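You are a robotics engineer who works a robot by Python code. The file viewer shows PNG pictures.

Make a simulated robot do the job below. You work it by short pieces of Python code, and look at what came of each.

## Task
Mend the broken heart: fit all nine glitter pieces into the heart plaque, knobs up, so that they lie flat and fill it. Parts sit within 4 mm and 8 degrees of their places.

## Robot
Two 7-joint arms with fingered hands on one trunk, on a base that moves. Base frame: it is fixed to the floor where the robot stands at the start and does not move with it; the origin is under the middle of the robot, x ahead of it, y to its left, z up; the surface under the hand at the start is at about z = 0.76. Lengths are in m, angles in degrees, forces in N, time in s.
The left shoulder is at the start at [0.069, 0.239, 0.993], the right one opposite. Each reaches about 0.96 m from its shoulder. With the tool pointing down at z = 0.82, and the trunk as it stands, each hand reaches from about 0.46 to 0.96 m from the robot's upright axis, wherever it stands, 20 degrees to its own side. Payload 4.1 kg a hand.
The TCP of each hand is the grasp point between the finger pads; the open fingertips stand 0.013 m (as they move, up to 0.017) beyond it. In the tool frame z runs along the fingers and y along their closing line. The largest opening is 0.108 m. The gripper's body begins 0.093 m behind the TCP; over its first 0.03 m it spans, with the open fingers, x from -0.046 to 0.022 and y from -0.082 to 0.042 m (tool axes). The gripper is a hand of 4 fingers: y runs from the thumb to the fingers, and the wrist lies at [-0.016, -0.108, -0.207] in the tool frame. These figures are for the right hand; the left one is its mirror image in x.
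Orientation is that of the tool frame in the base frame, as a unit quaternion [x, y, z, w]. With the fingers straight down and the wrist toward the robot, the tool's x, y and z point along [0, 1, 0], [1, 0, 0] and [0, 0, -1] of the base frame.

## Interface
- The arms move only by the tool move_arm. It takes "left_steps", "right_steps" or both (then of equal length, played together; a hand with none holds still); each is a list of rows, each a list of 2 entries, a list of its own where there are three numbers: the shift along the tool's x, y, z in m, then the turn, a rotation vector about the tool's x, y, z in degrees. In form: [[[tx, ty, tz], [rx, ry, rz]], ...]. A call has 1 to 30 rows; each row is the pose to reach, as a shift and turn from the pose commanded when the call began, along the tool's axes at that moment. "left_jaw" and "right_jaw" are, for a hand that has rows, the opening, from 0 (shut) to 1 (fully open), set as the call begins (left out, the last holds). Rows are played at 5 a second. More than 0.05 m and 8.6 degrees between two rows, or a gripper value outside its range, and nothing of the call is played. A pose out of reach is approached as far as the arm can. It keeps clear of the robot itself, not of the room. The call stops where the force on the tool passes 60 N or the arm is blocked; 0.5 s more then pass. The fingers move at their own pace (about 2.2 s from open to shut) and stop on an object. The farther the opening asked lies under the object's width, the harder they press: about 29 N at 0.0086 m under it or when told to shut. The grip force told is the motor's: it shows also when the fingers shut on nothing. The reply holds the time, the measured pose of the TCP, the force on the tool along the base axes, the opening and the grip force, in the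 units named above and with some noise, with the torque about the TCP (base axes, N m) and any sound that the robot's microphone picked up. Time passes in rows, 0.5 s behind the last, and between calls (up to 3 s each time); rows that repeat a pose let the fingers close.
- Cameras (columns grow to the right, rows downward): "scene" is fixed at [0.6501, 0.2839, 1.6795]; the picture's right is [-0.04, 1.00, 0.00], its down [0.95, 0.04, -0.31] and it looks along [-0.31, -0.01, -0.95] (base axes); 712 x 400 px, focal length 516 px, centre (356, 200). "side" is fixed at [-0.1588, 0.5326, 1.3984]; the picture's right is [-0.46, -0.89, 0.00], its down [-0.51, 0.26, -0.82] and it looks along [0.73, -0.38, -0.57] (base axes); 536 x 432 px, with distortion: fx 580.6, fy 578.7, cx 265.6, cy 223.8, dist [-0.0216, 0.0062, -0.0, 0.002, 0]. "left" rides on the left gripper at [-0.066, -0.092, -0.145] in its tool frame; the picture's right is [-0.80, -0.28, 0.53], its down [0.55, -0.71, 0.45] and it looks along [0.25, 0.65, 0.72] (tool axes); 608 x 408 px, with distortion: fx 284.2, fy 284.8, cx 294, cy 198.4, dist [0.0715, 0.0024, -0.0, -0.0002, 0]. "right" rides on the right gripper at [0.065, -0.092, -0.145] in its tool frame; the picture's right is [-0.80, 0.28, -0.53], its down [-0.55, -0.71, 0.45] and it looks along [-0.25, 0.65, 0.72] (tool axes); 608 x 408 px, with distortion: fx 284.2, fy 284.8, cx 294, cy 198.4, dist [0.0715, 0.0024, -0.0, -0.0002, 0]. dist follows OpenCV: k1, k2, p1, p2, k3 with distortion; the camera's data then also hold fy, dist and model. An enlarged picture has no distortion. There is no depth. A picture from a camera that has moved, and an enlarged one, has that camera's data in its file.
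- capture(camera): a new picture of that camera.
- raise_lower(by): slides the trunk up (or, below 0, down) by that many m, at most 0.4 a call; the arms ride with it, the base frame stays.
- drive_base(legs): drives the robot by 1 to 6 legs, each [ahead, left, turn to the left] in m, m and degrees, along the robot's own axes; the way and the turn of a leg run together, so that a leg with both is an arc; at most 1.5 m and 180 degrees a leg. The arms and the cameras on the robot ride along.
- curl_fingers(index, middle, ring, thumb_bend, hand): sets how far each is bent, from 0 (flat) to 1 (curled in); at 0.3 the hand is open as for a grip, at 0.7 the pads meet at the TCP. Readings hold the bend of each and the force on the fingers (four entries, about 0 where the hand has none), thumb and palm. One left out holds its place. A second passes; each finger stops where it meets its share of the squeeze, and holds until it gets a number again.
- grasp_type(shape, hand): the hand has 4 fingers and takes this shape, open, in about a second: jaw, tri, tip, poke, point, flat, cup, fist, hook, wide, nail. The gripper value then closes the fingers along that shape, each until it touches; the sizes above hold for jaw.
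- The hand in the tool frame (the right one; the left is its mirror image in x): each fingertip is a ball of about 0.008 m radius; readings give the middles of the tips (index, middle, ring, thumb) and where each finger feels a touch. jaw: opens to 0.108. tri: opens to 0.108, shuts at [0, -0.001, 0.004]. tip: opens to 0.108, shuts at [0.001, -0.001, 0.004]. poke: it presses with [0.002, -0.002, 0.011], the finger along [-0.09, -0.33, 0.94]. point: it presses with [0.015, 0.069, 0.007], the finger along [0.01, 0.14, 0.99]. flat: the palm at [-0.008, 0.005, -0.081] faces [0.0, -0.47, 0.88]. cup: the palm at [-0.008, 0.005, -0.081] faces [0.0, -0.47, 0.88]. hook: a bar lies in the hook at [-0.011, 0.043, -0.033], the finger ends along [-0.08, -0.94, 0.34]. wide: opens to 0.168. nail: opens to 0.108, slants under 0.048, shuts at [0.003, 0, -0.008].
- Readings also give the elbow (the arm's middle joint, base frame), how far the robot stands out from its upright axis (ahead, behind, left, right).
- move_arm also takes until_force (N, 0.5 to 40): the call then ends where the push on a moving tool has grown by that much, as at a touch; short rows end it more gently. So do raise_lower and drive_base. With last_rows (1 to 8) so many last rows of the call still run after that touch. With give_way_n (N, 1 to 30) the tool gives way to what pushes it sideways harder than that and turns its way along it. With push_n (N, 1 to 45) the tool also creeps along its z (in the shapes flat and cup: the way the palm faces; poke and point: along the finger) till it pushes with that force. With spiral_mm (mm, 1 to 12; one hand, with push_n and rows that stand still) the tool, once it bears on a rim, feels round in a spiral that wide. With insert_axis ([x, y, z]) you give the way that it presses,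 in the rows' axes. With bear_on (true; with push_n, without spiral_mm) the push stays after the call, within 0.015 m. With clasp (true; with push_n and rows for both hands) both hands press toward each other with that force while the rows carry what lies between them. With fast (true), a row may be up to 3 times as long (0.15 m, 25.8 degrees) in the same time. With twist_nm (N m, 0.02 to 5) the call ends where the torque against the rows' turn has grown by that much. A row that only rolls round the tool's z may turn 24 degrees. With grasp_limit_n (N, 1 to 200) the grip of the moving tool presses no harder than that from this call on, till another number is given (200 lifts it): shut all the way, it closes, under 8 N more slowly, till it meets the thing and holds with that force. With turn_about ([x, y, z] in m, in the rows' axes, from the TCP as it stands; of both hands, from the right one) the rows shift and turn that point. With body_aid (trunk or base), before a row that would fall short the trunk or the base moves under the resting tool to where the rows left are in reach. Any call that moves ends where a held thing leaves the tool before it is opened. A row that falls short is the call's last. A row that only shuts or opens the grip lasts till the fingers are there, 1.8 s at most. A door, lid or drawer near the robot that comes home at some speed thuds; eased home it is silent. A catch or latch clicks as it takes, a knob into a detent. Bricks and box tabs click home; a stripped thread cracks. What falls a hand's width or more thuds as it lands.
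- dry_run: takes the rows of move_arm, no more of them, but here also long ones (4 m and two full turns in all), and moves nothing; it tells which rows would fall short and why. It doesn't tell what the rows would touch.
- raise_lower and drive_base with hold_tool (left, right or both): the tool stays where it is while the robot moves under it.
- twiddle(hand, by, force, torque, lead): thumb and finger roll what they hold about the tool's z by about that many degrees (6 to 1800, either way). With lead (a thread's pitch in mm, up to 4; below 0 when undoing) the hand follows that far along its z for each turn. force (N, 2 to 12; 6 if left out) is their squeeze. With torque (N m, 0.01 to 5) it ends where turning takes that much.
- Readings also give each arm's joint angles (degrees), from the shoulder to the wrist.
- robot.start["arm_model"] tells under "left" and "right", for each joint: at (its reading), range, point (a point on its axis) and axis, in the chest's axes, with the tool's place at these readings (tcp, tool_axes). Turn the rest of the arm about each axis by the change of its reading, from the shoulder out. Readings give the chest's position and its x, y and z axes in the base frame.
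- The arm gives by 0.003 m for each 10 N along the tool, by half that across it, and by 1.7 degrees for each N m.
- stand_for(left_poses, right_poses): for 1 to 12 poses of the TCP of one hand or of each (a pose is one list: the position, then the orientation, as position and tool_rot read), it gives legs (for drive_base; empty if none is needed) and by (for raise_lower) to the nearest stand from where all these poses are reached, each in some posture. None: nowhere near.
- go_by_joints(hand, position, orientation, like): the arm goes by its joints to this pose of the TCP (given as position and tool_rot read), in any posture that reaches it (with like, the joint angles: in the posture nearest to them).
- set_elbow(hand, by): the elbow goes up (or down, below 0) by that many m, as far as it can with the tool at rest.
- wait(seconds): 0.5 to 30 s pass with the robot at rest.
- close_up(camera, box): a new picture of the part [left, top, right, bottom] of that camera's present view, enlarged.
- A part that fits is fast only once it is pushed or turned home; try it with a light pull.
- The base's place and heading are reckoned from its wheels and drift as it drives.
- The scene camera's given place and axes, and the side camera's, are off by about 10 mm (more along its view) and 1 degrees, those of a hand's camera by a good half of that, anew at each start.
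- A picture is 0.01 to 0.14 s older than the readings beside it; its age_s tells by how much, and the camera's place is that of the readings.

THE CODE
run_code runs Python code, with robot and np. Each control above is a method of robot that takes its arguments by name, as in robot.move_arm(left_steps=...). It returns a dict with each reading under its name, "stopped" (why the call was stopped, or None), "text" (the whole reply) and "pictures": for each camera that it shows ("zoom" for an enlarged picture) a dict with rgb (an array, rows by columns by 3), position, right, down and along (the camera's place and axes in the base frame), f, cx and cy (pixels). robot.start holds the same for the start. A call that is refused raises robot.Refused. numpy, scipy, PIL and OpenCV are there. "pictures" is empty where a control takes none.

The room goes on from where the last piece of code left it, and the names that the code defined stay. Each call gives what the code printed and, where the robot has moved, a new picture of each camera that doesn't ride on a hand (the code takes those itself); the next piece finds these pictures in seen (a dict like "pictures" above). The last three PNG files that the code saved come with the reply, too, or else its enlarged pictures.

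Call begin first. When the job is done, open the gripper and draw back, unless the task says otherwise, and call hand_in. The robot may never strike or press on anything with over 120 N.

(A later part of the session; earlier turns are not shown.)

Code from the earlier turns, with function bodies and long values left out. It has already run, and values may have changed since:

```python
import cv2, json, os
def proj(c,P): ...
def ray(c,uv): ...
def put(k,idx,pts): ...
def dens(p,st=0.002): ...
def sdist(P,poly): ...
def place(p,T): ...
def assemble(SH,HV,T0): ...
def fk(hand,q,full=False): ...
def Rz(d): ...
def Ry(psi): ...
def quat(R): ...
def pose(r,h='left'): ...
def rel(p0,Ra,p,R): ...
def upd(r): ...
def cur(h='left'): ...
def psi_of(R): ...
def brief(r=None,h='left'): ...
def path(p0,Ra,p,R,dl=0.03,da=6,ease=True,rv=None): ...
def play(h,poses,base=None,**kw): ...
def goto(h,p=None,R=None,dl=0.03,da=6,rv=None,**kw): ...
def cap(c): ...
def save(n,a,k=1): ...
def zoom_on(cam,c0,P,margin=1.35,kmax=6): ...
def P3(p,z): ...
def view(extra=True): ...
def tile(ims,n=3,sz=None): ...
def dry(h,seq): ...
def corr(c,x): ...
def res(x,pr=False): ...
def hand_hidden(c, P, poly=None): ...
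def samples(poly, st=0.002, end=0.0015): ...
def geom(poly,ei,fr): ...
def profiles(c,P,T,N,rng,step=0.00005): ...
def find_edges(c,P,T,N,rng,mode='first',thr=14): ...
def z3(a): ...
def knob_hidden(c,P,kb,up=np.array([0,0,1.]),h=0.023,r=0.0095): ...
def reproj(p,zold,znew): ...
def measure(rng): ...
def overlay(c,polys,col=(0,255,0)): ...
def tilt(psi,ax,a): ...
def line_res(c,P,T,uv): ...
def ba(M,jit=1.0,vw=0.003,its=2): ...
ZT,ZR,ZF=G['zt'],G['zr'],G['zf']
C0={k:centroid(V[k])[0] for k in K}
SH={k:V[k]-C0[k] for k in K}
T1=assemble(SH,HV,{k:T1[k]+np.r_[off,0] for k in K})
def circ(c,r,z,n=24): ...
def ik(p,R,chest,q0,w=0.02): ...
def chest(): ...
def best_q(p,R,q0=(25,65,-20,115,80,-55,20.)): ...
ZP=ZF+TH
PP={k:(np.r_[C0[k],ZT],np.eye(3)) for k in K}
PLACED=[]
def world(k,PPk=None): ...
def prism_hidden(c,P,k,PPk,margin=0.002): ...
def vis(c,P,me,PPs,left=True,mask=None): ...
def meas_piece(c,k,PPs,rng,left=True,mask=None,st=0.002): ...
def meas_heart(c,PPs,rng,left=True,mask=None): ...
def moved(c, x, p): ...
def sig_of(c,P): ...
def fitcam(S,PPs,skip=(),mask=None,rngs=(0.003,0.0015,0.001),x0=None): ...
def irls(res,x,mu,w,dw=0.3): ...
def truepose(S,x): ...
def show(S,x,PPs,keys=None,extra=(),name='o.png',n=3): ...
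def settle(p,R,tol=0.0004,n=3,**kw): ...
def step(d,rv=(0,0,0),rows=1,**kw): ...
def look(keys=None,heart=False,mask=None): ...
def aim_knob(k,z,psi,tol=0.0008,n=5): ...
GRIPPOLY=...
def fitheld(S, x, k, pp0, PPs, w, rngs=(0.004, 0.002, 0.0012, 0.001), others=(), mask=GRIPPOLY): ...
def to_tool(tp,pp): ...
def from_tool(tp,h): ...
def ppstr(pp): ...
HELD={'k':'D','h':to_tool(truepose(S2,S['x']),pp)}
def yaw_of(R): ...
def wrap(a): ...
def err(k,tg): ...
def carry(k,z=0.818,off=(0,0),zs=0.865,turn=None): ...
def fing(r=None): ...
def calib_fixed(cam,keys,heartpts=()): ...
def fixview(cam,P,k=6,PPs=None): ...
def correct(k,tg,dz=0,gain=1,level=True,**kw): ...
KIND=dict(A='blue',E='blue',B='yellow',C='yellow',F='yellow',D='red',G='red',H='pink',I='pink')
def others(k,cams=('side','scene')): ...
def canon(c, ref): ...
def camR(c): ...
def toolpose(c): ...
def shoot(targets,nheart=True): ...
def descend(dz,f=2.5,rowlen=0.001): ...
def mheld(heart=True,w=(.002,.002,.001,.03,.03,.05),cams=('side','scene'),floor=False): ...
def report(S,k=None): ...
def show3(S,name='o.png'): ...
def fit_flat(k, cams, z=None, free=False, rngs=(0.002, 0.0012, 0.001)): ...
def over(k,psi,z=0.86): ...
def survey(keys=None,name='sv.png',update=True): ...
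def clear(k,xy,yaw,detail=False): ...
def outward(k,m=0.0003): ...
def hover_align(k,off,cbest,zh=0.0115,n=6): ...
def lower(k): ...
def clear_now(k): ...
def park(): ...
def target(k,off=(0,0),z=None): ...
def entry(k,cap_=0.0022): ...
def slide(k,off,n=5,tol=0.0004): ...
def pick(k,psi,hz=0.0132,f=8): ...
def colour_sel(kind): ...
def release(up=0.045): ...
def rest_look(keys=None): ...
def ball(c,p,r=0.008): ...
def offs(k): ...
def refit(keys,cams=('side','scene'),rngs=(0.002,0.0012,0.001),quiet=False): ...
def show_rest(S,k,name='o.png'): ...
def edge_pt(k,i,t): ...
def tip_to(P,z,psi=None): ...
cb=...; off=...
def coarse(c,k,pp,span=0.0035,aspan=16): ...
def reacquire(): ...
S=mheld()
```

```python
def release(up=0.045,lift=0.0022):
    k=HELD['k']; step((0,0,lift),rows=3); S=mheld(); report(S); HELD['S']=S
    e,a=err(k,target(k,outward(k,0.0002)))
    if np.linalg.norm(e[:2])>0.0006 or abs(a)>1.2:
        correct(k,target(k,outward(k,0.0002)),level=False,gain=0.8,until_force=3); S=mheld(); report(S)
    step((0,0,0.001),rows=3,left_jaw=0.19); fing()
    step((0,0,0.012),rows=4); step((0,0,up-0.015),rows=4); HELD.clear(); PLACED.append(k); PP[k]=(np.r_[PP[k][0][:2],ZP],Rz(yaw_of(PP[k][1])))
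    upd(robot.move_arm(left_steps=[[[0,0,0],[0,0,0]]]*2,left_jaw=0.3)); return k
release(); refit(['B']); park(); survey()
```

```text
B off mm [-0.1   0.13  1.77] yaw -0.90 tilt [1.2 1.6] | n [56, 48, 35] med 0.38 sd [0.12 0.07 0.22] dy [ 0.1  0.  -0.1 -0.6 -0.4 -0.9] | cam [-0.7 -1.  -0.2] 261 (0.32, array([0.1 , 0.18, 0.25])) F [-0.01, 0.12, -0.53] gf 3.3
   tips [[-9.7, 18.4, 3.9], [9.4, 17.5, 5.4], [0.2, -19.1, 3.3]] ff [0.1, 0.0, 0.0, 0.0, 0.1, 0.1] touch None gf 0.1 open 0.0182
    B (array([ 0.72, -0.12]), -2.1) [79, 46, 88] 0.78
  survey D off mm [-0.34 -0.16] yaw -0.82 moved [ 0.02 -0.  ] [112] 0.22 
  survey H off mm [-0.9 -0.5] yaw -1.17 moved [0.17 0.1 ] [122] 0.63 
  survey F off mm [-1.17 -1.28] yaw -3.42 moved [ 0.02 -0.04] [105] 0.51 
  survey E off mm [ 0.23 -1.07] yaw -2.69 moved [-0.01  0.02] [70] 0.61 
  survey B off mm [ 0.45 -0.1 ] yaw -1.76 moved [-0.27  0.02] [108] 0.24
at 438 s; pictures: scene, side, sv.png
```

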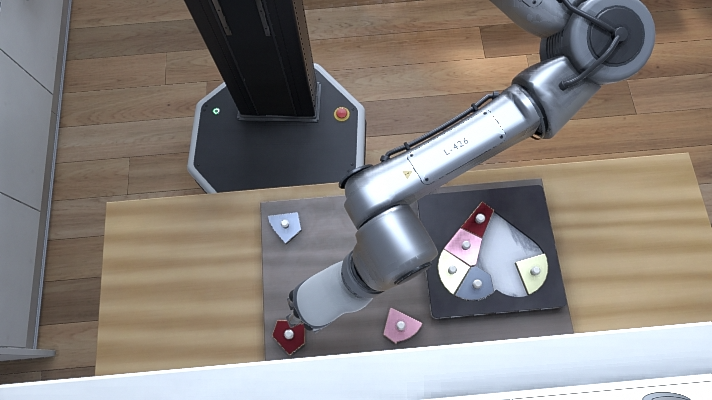

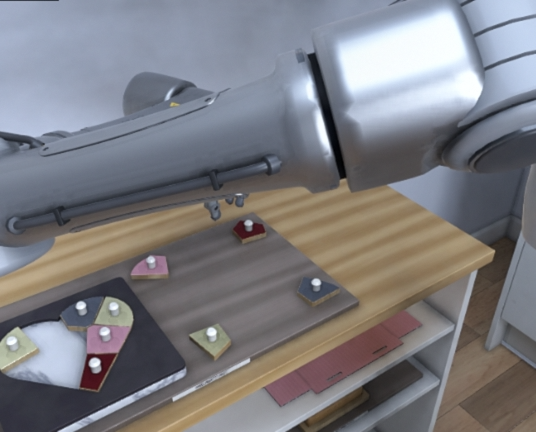

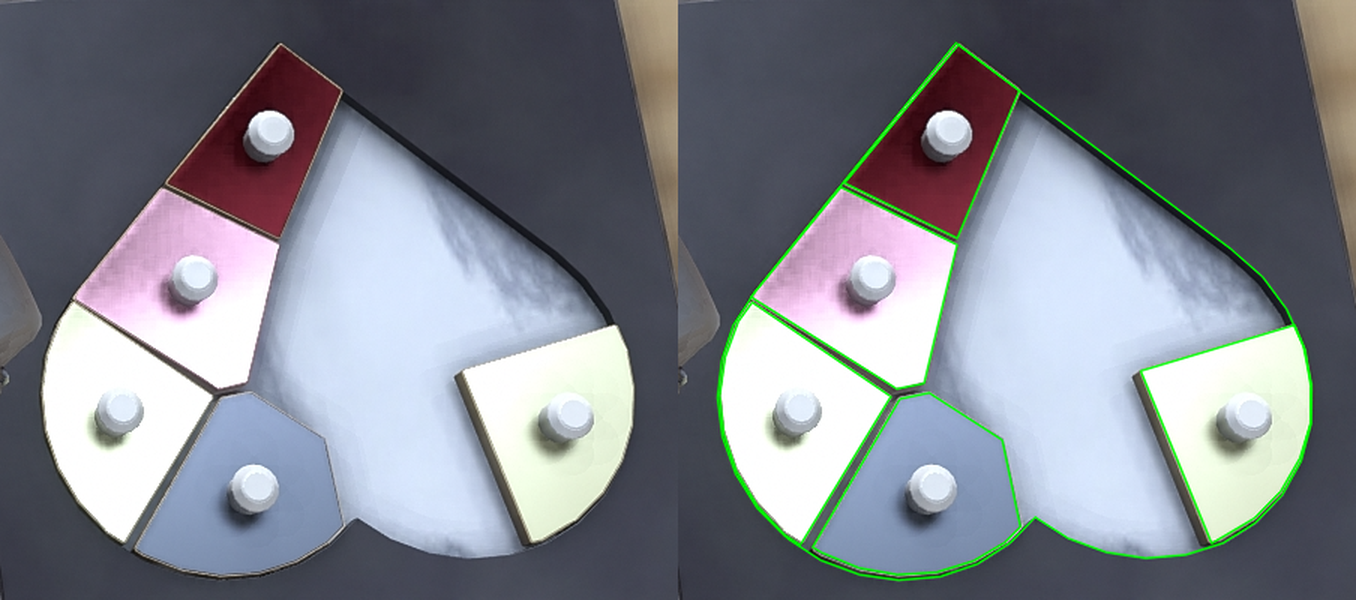

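```python
KOFF=np.array([0.001,0.0015,0])
off,cb=entry('I'); print(off,cb,clear('I',T1['I'][:2]+off[:2],np.degrees(T1['I'][2])+off[2],True))
if over('I',-42):
    if pick('I',-42,f=6) is not None and carry('I',0.822,off):
        S=mheld(); report(S); S=mheld(); report(S); HELD['S']=S; show3(S); print(clear_now('I'),HELD['h'][0]*1000)
```

```text
[-1.79392134e-03 -1.20896680e-03 -1.91886547e+00] 0.0017762331705016808 {'rim': np.float64(1.79), 'E': np.float64(1.78), 'B': np.float64(1.78)}
to I every row is in reach
left p [0.5904 0.3446 0.8609] psi -42.0 z-axis [-0.002 -0.001 -1.   ] F [0.1, 0.0, -0.5] open 0.0309 gf 0.1 q [31.6, 72.4, -52.5, 111.1, 67.6, -38.3, 3.2] elb [0.2238, 0.5824, 1.1647] chest z 1.2553 stopped None
    ["left joints allow a turn about the tool's z of: [180.0, -110.0]"]
  aim err [-1.4  0.1  1.1] [ 0.07  0.14 -0.  ]
  aim err [-0.5 -0.5  0.4] [0.11 0.24 0.03]
  at knob err [-0.5  0.5 -0.6]
   tips [[-10.0, 8.9, 4.3], [9.2, 12.3, 4.7], [-1.6, -11.0, 3.4]] ff [1.5, 2.5, 0.0, 0.1, 3.4, 0.0] touch [[-0.0044, 0.0058, 0.0021], [0.0069, 0.008, 0.0021], None, [0.0009, -0.0051, 0.0018]] gf 4.4 open 0.0067
   tips [[-10.3, 7.3, 3.8], [9.2, 12.3, 4.7], [-1.3, -9.4, 2.9]] ff [1.6, 3.5, 0.0, 0.1, 4.4, 0.1] touch [[-0.0054, 0.0068, 0.0018], [0.0061, 0.0079, 0.002], None, [0.0, -0.0039, 0.0006]] gf 5.6 open 0.0061
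  coarse 71.1 [ 1.  -1.5] 6.0
  lifted  [ 0.4  4.1 11.4] [53] 0.69 [ 0.15 -0.38 -0.09 -1.36  0.13 -0.89]
turn -51.3 to psi -93.3: every row is in reach
left p [0.5061 0.5329 0.8659] psi -93.3 z-axis [ 0.002 -0.006 -1.   ] F [-0.2, 0.0, -0.2] open 0.0054 gf 5.8 q [29.8, 77.3, -40.7, 80.5, 121.1, -77.2, -95.6] elb [0.2033, 0.5954, 1.1929] chest z 1.2568 stopped None
    ["left joints allow a turn about the tool's z of: [110.0, -60.0]"]
left p [0.5055 0.5337 0.8212] psi -93.2 z-axis [ 0. -0. -1.] F [-0.2, 0.6, 0.7] open 0.0052 gf 6.3 q [29.6, 73.5, -43.2, 76.5, 119.0, -75.3, -98.4] elb [0.2154, 0.5872, 1.1683] chest z 1.2547 stopped None
    ["left joints allow a turn about the tool's z of: [110.0, -60.0]"]
  I off mm [-0.8  -1.85 12.65] yaw 2.40 tilt [3.8 0.8] | n [55, 78, 9] med 0.36 sd [0.1  0.09 0.17] dy [ 0.3  0.4  0.  -0.2  2.5  4.4] | cam [-0.4 -1.4  0.1] 274 (0.37, array([0.06, 0.09, 0.15])) F [0.39, 0.01, -0.3] gf 5.7
  I off mm [-0.83 -1.95 12.68] yaw 2.51 tilt [3.9 0.9] | n [55, 78, 10] med 0.35 sd [0.1  0.09 0.16] dy [-0.  -0.2 -0.  -0.1  0.1  0.1] | cam [-0.3 -1.4  0.1] 271 (0.36, array([0.07, 0.09, 0.15])) F [-0.2, -0.4, -0.27] gf 6.1
{'rim': 0.54, 'E': -0.22, 'B': 0.38} [ 0.64656825  3.81807898 11.39708852]
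at 458 s; pictures: scene, side, pk.png, o.png
```

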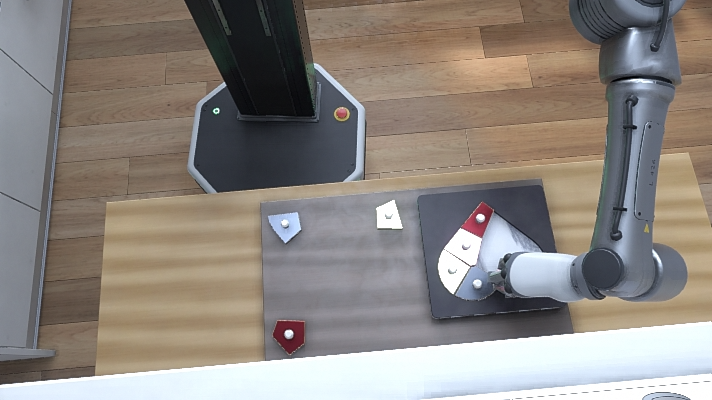

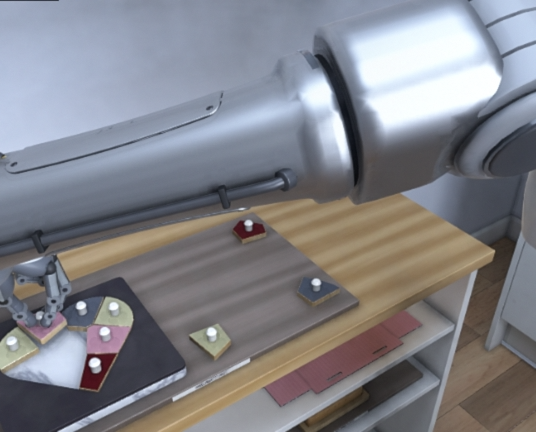

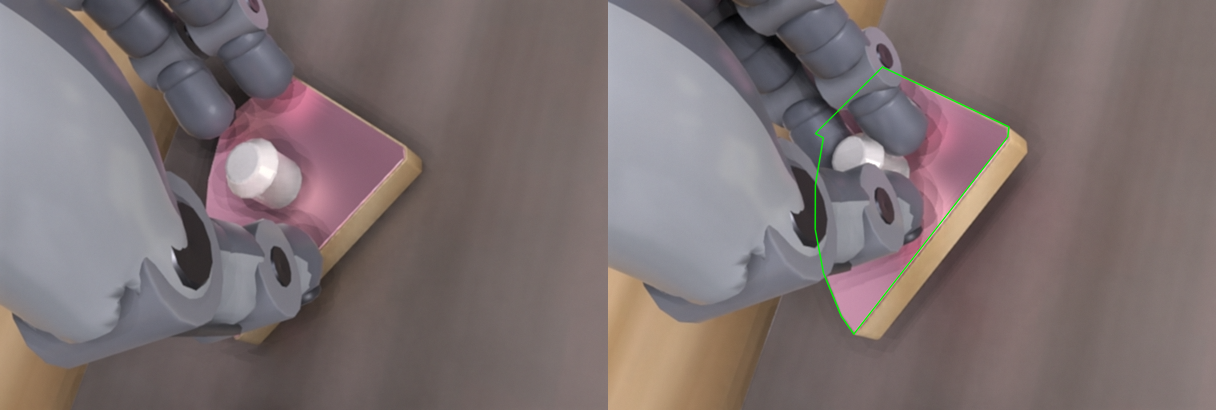

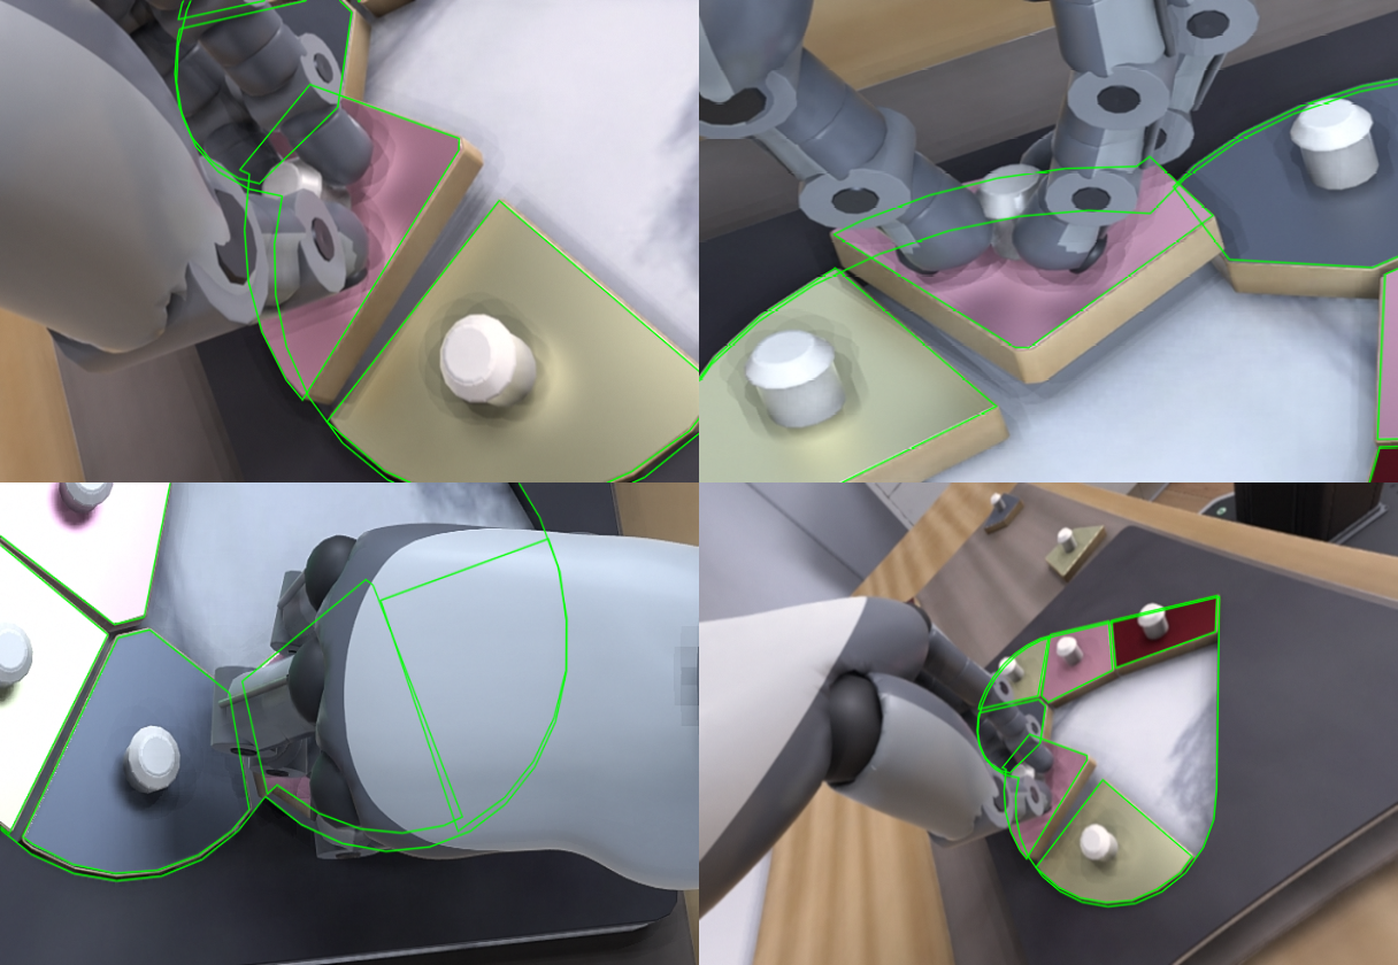

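```python
def ease(k):
    step((0,0,0.0003),rows=4,left_jaw=0.0,grasp_limit_n=3); S=mheld(); report(S); HELD['S']=S
def lower(k):
    r=descend(PP[k][0][2]-ZP+0.002); S=mheld(); report(S); print('     clear',clear_now(k)); HELD['S']=S
    return abs(PP[k][0][2]-ZP)<0.0009 and np.degrees(np.linalg.norm(PP[k][1][:2,2]))<2.2
if hover_align('I',off,cb) and lower('I'):
    ease('I'); print(slide('I',np.r_[outward('I',0.0002),0.3]))
show3(HELD['S']); fing()
```

```text
I off mm [-1.58 -1.38 12.12] yaw -1.02 tilt [-0.4 -0.4] | n [55, 75, 16] med 0.53 sd [0.09 0.08 0.14] dy [-0.   0.3  0.2  0.3 -0.4  0.5] | cam [-1.3 -0.5 -0.6] 267 (0.48, array([0.07, 0.09, 0.16])) F [0.22, 0.17, 0.04] gf 6.1
     clear {'rim': 1.63, 'E': 1.42, 'B': 1.5}
  descend: stopped in row 15 (left  F [0.6, 0.4, 2.6]
  I off mm [-1.66 -0.84  0.54] yaw -1.17 tilt [ 0.1 -0. ] | n [56, 75, 15] med 0.4 sd [0.08 0.08 0.14] dy [ 0.2  0.5  0.1 -0.3  0.5 -0.2] | cam [-0.5  0.1 -1.1] 258 (0.47, array([0.06, 0.1 , 0.15])) F [0.12, 0.48, 1.27] gf 6.3
     clear {'rim': 1.84, 'E': 1.96, 'B': 1.07}
  I off mm [-1.62 -0.32  0.44] yaw -0.48 tilt [0.3 0.3] | n [56, 73, 12] med 0.41 sd [0.09 0.08 0.16] dy [ 0.2  0.1 -0.2 -0.4  0.2  0.7] | cam [-0.5  0.1 -1.1] 257 (0.52, array([0.07, 0.1 , 0.16])) F [0.29, 0.22, 1.05] gf 2.9
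  I off mm [ 0.16 -0.62  0.91] yaw -0.73 tilt [-0.3  0.6] | n [55, 73, 10] med 0.52 sd [0.1  0.08 0.16] dy [ 0.  -0.2 -0.  -0.2 -0.8 -0.8] | cam [-0.9 -1.2 -0.5] 255 (0.48, array([0.07, 0.1 , 0.16])) F [-0.21, 0.09, -0.13] gf 3.1
     clear {'rim': 0.17, 'E': 1.61, 'B': 1.36} None
  I off mm [ 0.01 -0.18  0.84] yaw -1.39 tilt [-0.6  0.6] | n [56, 69, 12] med 0.58 sd [0.09 0.08 0.16] dy [-0.  -0.2 -0.1  0.1 -0.4 -1.7] | cam [-0.3 -0.6 -0.4] 259 (0.51, array([0.06, 0.1 , 0.16])) F [0.1, -1.32, 1.05] gf 2.6
     clear {'rim': -0.11, 'E': 2.24, 'B': 1.26} None
True
   tips [[-8.9, 8.2, 5.2], [9.7, 12.1, 3.8], [-1.8, -11.1, 2.6]] ff [4.0, 3.0, 0.0, 0.0, 3.0, 0.1] touch [[-0.0074, 0.0074, 0.0077], [0.0063, 0.0079, 0.0021], None, [-0.0007, -0.0053, 0.0031]] gf 2.6 open 0.0041
at 468 s; pictures: scene, side, o.png
```

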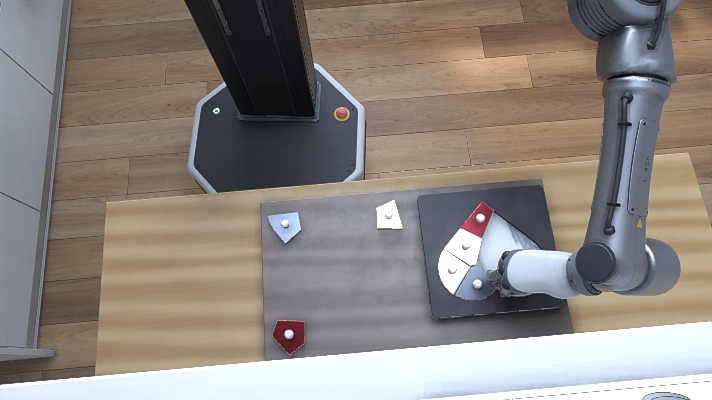

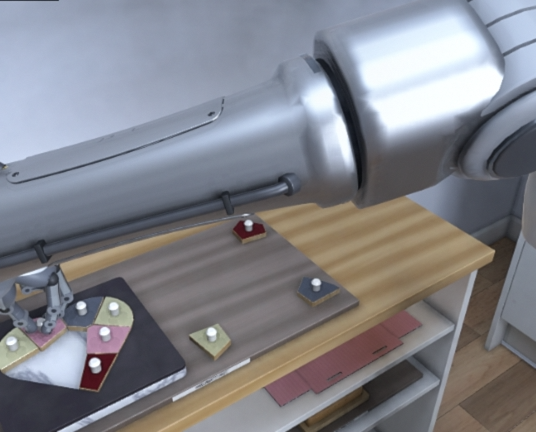

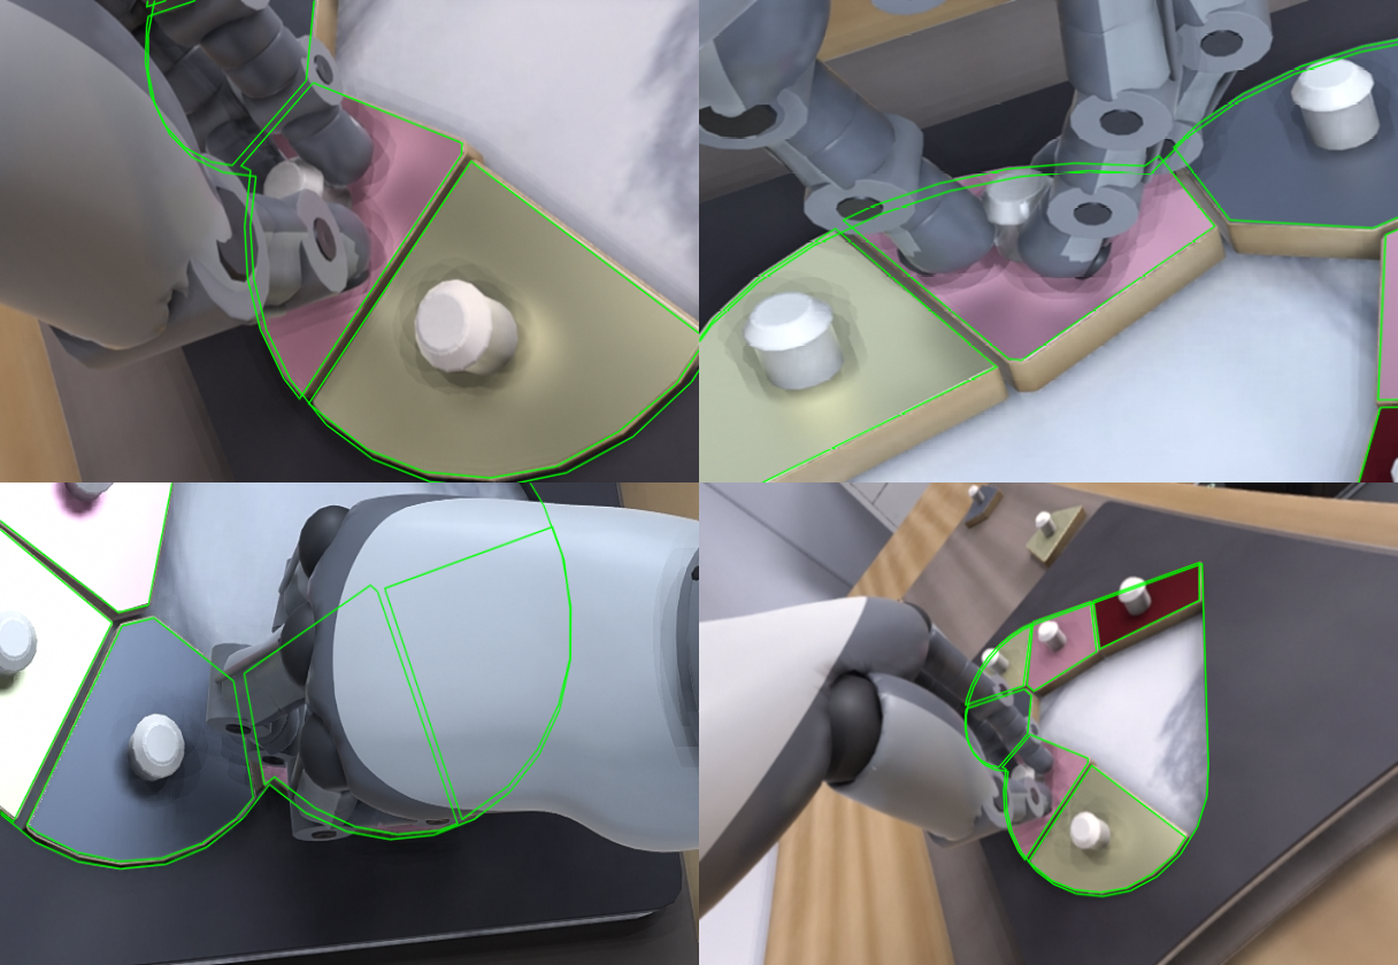

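```python
def release(up=0.045,lift=0.0022,d=(0,0)):
    k=HELD['k']; step((d[0],d[1],lift),rows=3); S=mheld(); report(S); HELD['S']=S; print('     clear',clear_now(k))
    step((0,0,0.001),rows=3,left_jaw=0.19); fing()
    step((0,0,0.012),rows=4); step((0,0,up-0.015),rows=4); HELD.clear(); PLACED.append(k); PP[k]=(np.r_[PP[k][0][:2],ZP],Rz(yaw_of(PP[k][1])))
    upd(robot.move_arm(left_steps=[[[0,0,0],[0,0,0]]]*2,left_jaw=0.3)); return k
release(lift=0.002,d=(-0.0002,-0.0004)); refit(['I']); park(); survey()
for a in (30,20): print(a,best_q(np.r_[C0['A'],0.797],Ry(a)),(fk('left',best_q(np.r_[C0['A'],0.797],Ry(a))[0],True)[2][3]+chest()).round(3))
print(best_q(np.r_[T1['A'][:2],0.81],Ry(-155),(40,65,-50,80,100,-100,-130.)))
```

```text
I off mm [-0.44  0.53  2.76] yaw -1.95 tilt [-0.9  0.6] | n [56, 72, 9] med 0.63 sd [0.1  0.09 0.17] dy [-0.2  0.1  0.2  0.  -0.3 -0.5] | cam [-0.9 -1.2  0.1] 260 (0.42, array([0.07, 0.1 , 0.15])) F [-0.84, -0.74, -0.12] gf 2.7
     clear {'rim': -0.17, 'E': 3.16, 'B': 0.71}
   tips [[-8.8, 17.4, 4.5], [10.0, 18.1, 4.0], [0.9, -18.0, 2.8]] ff [0.0, 0.1, 0.0, 0.0, 0.1, 0.0] touch None gf 0.0 open 0.0211
    I (array([ 0.32, -0.29]), -0.32) [95, 34, 90] 1.27
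  survey D off mm [-0.35 -0.16] yaw -0.84 moved [-0.02 -0.  ] [112] 0.25 
  survey H off mm [-0.85 -0.41] yaw -1.05 moved [0.05 0.09] [122] 0.61 
  survey F off mm [-1.17 -1.26] yaw -3.43 moved [-0.    0.03] [105] 0.53 
  survey E off mm [ 0.18 -1.  ] yaw -2.23 moved [-0.06  0.07] [84] 0.56 
  survey B off mm [0.34 0.23] yaw -0.96 moved [-0.1   0.33] [108] 0.26 
  survey I off mm [ 0.46 -0.39] yaw -0.50 moved [ 0.14 -0.1 ] [105] 0.52 
30 (array([ -5.7350212 ,   6.84133026, -43.52445878, 120.31581412,
       -33.91439423, -97.41443941,  63.58075652]), np.float64(0.056742778719460554), np.float64(17.585560587641794)) [0.056 0.262 0.876]
20 (array([  2.0408021 ,  21.71956981, -53.73768293, 124.91566572,
       -21.7365026 , -98.62541468,  72.06850682]), np.float64(0.013540658621417736), np.float64(16.374585317122595)) [0.105 0.356 0.896]
(array([  43.88045477,   73.39206445,  -69.92222591,   79.92553213,
        109.71333017,  -91.04497017, -145.1396476 ]), np.float64(0.011432159689080717), np.float64(23.955029828082345))
at 479 s; pictures: scene, side, sv.png
```

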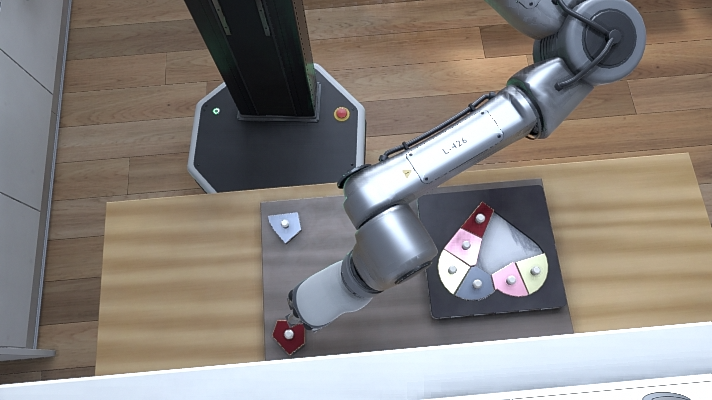

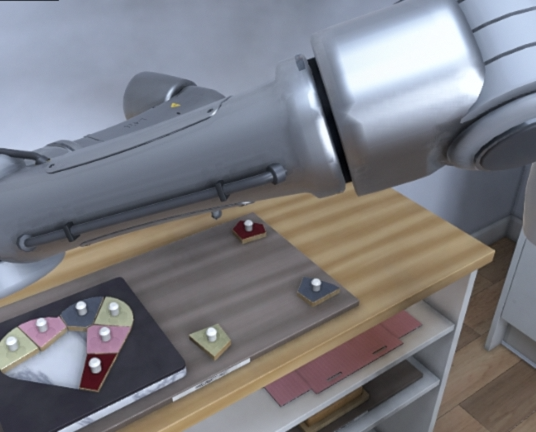

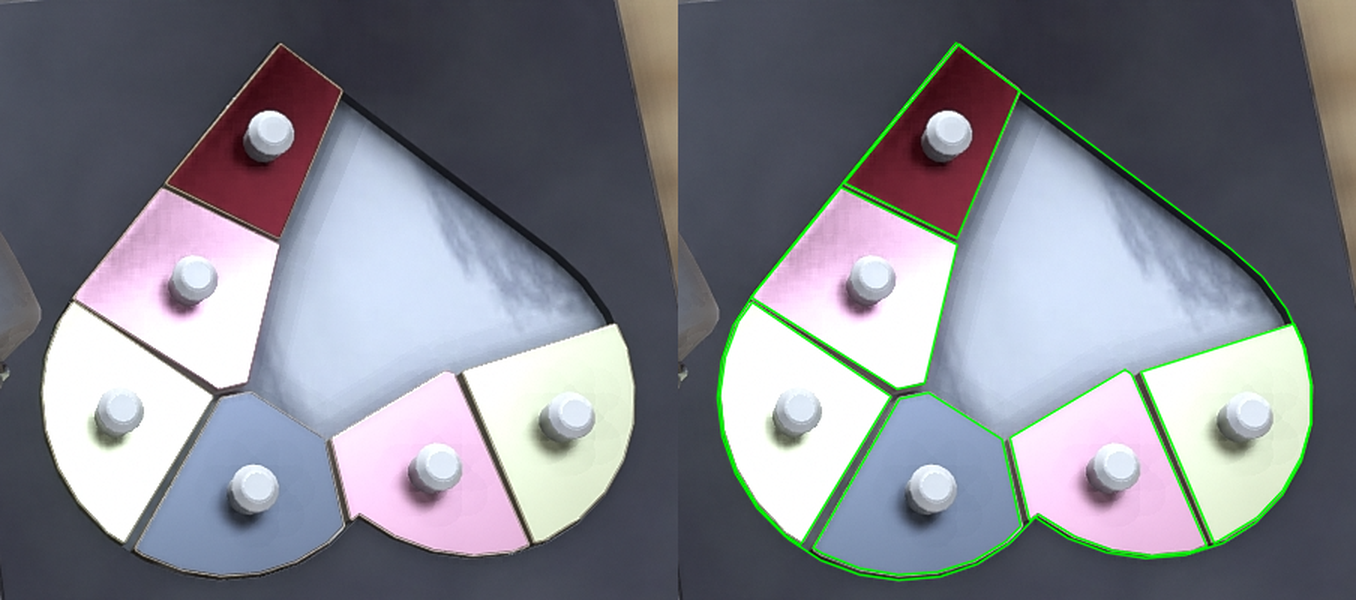

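```python
def put_board(k,xy,dpsi):
    p,R=cur(); goto('left',np.r_[p[:2],0.85],R); p,R=cur(); Rn=Ry(psi_of(R)+dpsi)
    t=dry('left',[(np.r_[xy,0.85],Rn),(np.r_[xy,0.795],Rn)]); print(t)
    if 'every row' not in t: return False
    goto('left',np.r_[xy,0.85],Rn,da=5); goto('left',np.r_[xy,0.806],Rn,dl=0.01)
    r=descend(0.016)
    if not r['stopped']: print('no touch'); return False
    S=shoot(PP,False); g=from_tool(S['pose'],HELD['h']); print(ppstr(g))
    step((0,0,0.002),rows=2); step((0,0,0.001),rows=3,left_jaw=0.19); step((0,0,0.03),rows=6); HELD.clear()
    upd(robot.move_arm(left_steps=[[[0,0,0],[0,0,0]]]*2,left_jaw=0.3)); PP[k]=(np.r_[g[0][:2],ZT],Rz(yaw_of(g[1])))
    return True
def refit_board(k):
    z=fixview('scene',PP[k][0])[0]; zs=fixview('side',PP[k][0])[0]
    pp,n,med=fit_flat(k,[(z,False),(zs,False)],z=ZT,rngs=(0.004,0.003,0.0015,0.001)); print(k,ppstr(pp),n,med); PP[k]=pp
    save('rb.png',tile([overlay(z,[world(k)]),overlay(zs,[world(k)])],2,(608,400)))
if over('A',-55) and pick('A',-55,f=6) is not None and put_board('A',np.array([0.52,0.24]),-95):
    p,R=cur(); goto('left',np.r_[p[:2],0.87],R); goto('left',(0.50,0.40,0.88),Ry(-80)); brief(); refit_board('A')
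```

```text
to A every row is in reach
left p [0.4178 0.1368 0.8583] psi -54.8 z-axis [-0.003  0.001 -1.   ] F [-0.1, 0.5, 0.7] open 0.0316 gf 0.1 q [20.3, 55.8, -56.7, 139.9, 31.0, -60.7, 24.3] elb [0.2042, 0.535, 1.0413] chest z 1.2566 stopped None
    ["left joints allow a turn about the tool's z of: [270.0, -110.0]"]
  aim err [-3.4  2.8  0.1] [-0.14 -0.12  0.36]
  aim err [-0.8 -0.9 -0.7] [-0.1   0.31 -0.11]
  aim err [-0.3 -0.6 -1.1] [ 0.42 -0.27 -0.09]
  at knob err [ 0.7 -0.8 -0.7]
   tips [[-10.4, 4.9, 4.6], [9.5, 10.1, 4.1], [0.6, -11.9, 2.7]] ff [3.0, 3.8, 0.0, 0.0, 5.7, 0.0] touch [[-0.0062, 0.0044, 0.0021], [0.0055, 0.0059, 0.0027], None, [-0.0001, -0.0071, 0.0014]] gf 5.8 open 0.0044
   tips [[-10.4, 4.9, 4.6], [9.5, 10.1, 4.1], [0.6, -11.9, 2.7]] ff [3.0, 3.9, 0.0, 0.1, 5.5, 0.0] touch [[-0.0046, 0.0034, 0.0015], [0.0064, 0.0059, 0.0017], None, [0.0, -0.0073, 0.0017]] gf 5.8 open 0.0026
  coarse 85.6 [0.  1.5] 0.0
  lifted  [ 1.6  0.4 11.4] [63] 0.42 [-0.47  0.18 -0.09  1.69  0.88 -0.13]
every row is in reach
  descend: stopped in row 14 (left  F [-0.3, -0.2, -0.4]
o [0.5225 0.2379 0.7836] yaw -94.84 tilt [-2.49 -0.63]
left p [0.5016 0.3982 0.8798] psi -80.2 z-axis [-0.006 -0.004 -1.   ] F [-0.5, 0.8, 0.3] open 0.0309 gf 0.0 q [38.1, 84.4, -57.6, 108.3, 117.8, -48.6, -65.7] elb [0.2012, 0.602, 1.2401] chest z 1.255 stopped None
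    ["left joints allow a turn about the tool's z of: [150.0, -20.0]"]
A o [0.5223 0.2355 0.7831] yaw -92.74 tilt [-0.  0.] [106, 68] 0.68
at 516 s; pictures: scene, side, pk.png, rb.png
```

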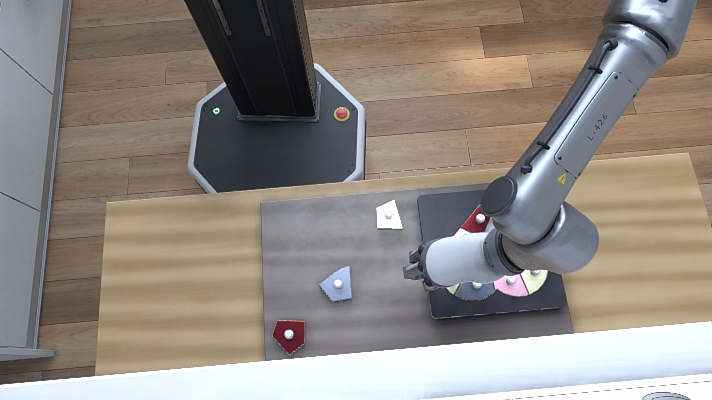

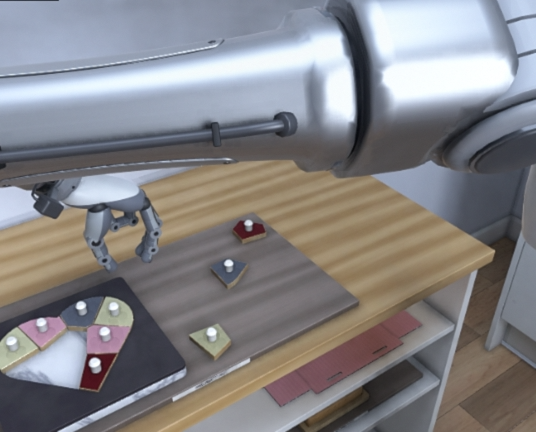

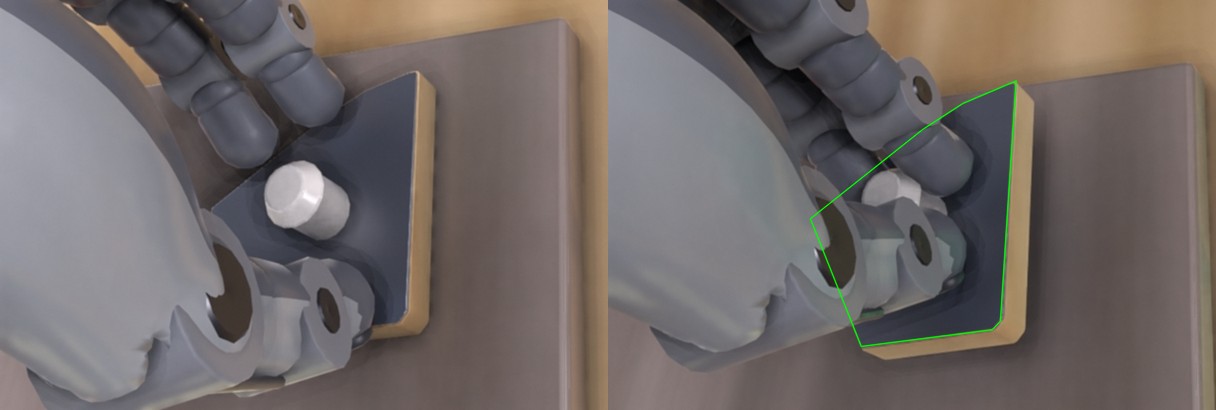

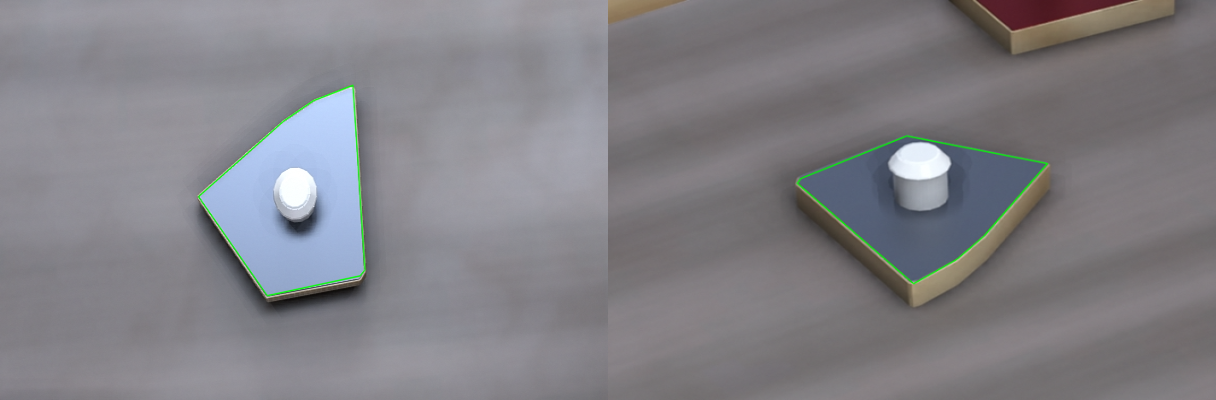

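```python
off,cb=entry('A'); print(off,cb,clear('A',T1['A'][:2]+off[:2],np.degrees(T1['A'][2])+off[2],True))
if over('A',-15):
    if pick('A',-15,f=6) is not None and carry('A',0.822,off):
        S=mheld(); report(S); S=mheld(); report(S); HELD['S']=S; show3(S); print(clear_now('A'),HELD['h'][0]*1000)
```

```text
[-0.00132456 -0.00367918 -0.61912712] 0.0022001080667610395 {'rim': np.float64(2.2), 'D': np.float64(35.7), 'B': np.float64(4.38), 'I': np.float64(2.21)}
to A every row is in reach
left p [0.5221 0.2374 0.8587] psi -15.0 z-axis [ 0.008 -0.001 -1.   ] F [-1.1, -0.8, -0.3] open 0.0309 gf 0.1 q [23.0, 60.7, -54.4, 129.7, 19.5, -64.5, 59.8] elb [0.2133, 0.5536, 1.0736] chest z 1.2514 stopped None
    ["left joints allow a turn about the tool's z of: [250.0, -60.0]"]
  aim err [-0.9  1.3 -0.3] [ 0.   -0.28 -0.12]
  aim err [-0.6 -0.3 -0.5] [-0.04  0.25 -0.09]
  at knob err [-1.4 -1.3  0.2]
  at knob err [-0.2  0.1 -0.2]
   tips [[-10.0, 7.1, 4.7], [9.2, 10.8, 3.6], [0.4, -13.1, 3.0]] ff [1.4, 2.9, 0.0, 0.1, 3.6, 0.0] touch [[-0.0043, 0.0047, 0.002], [0.0062, 0.0065, 0.002], None, [-0.0004, -0.0068, 0.0009]] gf 4.1 open 0.005
   tips [[-9.9, 6.0, 4.2], [9.5, 10.1, 4.5], [-0.5, -11.5, 2.7]] ff [1.6, 3.7, 0.0, 0.0, 4.5, 0.0] touch [[-0.004, 0.0052, 0.002], [0.0058, 0.0052, 0.0023], None, [0.0003, -0.0062, 0.0018]] gf 6.0 open 0.0058
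  coarse 82.9 [-0.5  0. ] 5.0
  lifted  [ 0.7  1.1 11.4] [59] 0.18 [-0.44 -0.04 -0.11  0.95  0.95  0.4 ]
turn -82.8 to psi -97.7: every row is in reach
left p [0.4409 0.5518 0.8652] psi -97.8 z-axis [-0.    -0.004 -1.   ] F [1.0, 0.2, -0.2] open 0.0038 gf 5.4 q [32.9, 87.5, -56.6, 87.0, 131.8, -70.3, -106.6] elb [0.1816, 0.6077, 1.2536] chest z 1.2585 stopped None
    ["left joints allow a turn about the tool's z of: [110.0, -60.0]"]
left p [0.4436 0.5519 0.8228] psi -97.7 z-axis [-0.002  0.    -1.   ] F [0.3, 1.1, -0.6] open 0.0036 gf 6.0 q [31.3, 82.7, -57.0, 82.7, 129.2, -69.2, -108.4] elb [0.1913, 0.6026, 1.2237] chest z 1.2585 stopped None
    ["left joints allow a turn about the tool's z of: [110.0, -60.0]"]
  A off mm [ 0.47 -5.25 13.44] yaw -0.90 tilt [ 1.3 -0.8] | n [59, 56, 16] med 0.45 sd [0.13 0.14 0.14] dy [ 0.1  0.1 -0.6 -0.6  2.  -0.3] | cam [-0.1 -0.6  0.3] 169 (0.33, array([0.11, 0.1 , 0.16])) F [0.04, 0.04, 0.15] gf 6.2
  A off mm [ 0.48 -5.11 13.52] yaw -0.83 tilt [ 1.4 -1.2] | n [59, 56, 17] med 0.35 sd [0.12 0.14 0.14] dy [ 0.   0.1 -0.   0.5  0.   0.1] | cam [-0.1 -0.6  0.3] 169 (0.39, array([0.11, 0.11, 0.17])) F [0.0, -0.17, -0.32] gf 6.3
{'rim': 4.2, 'D': 35.17, 'B': 3.25, 'I': 1.18} [ 0.82257939  0.93603183 12.01341701]
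at 542 s; pictures: scene, side, pk.png, o.png
```

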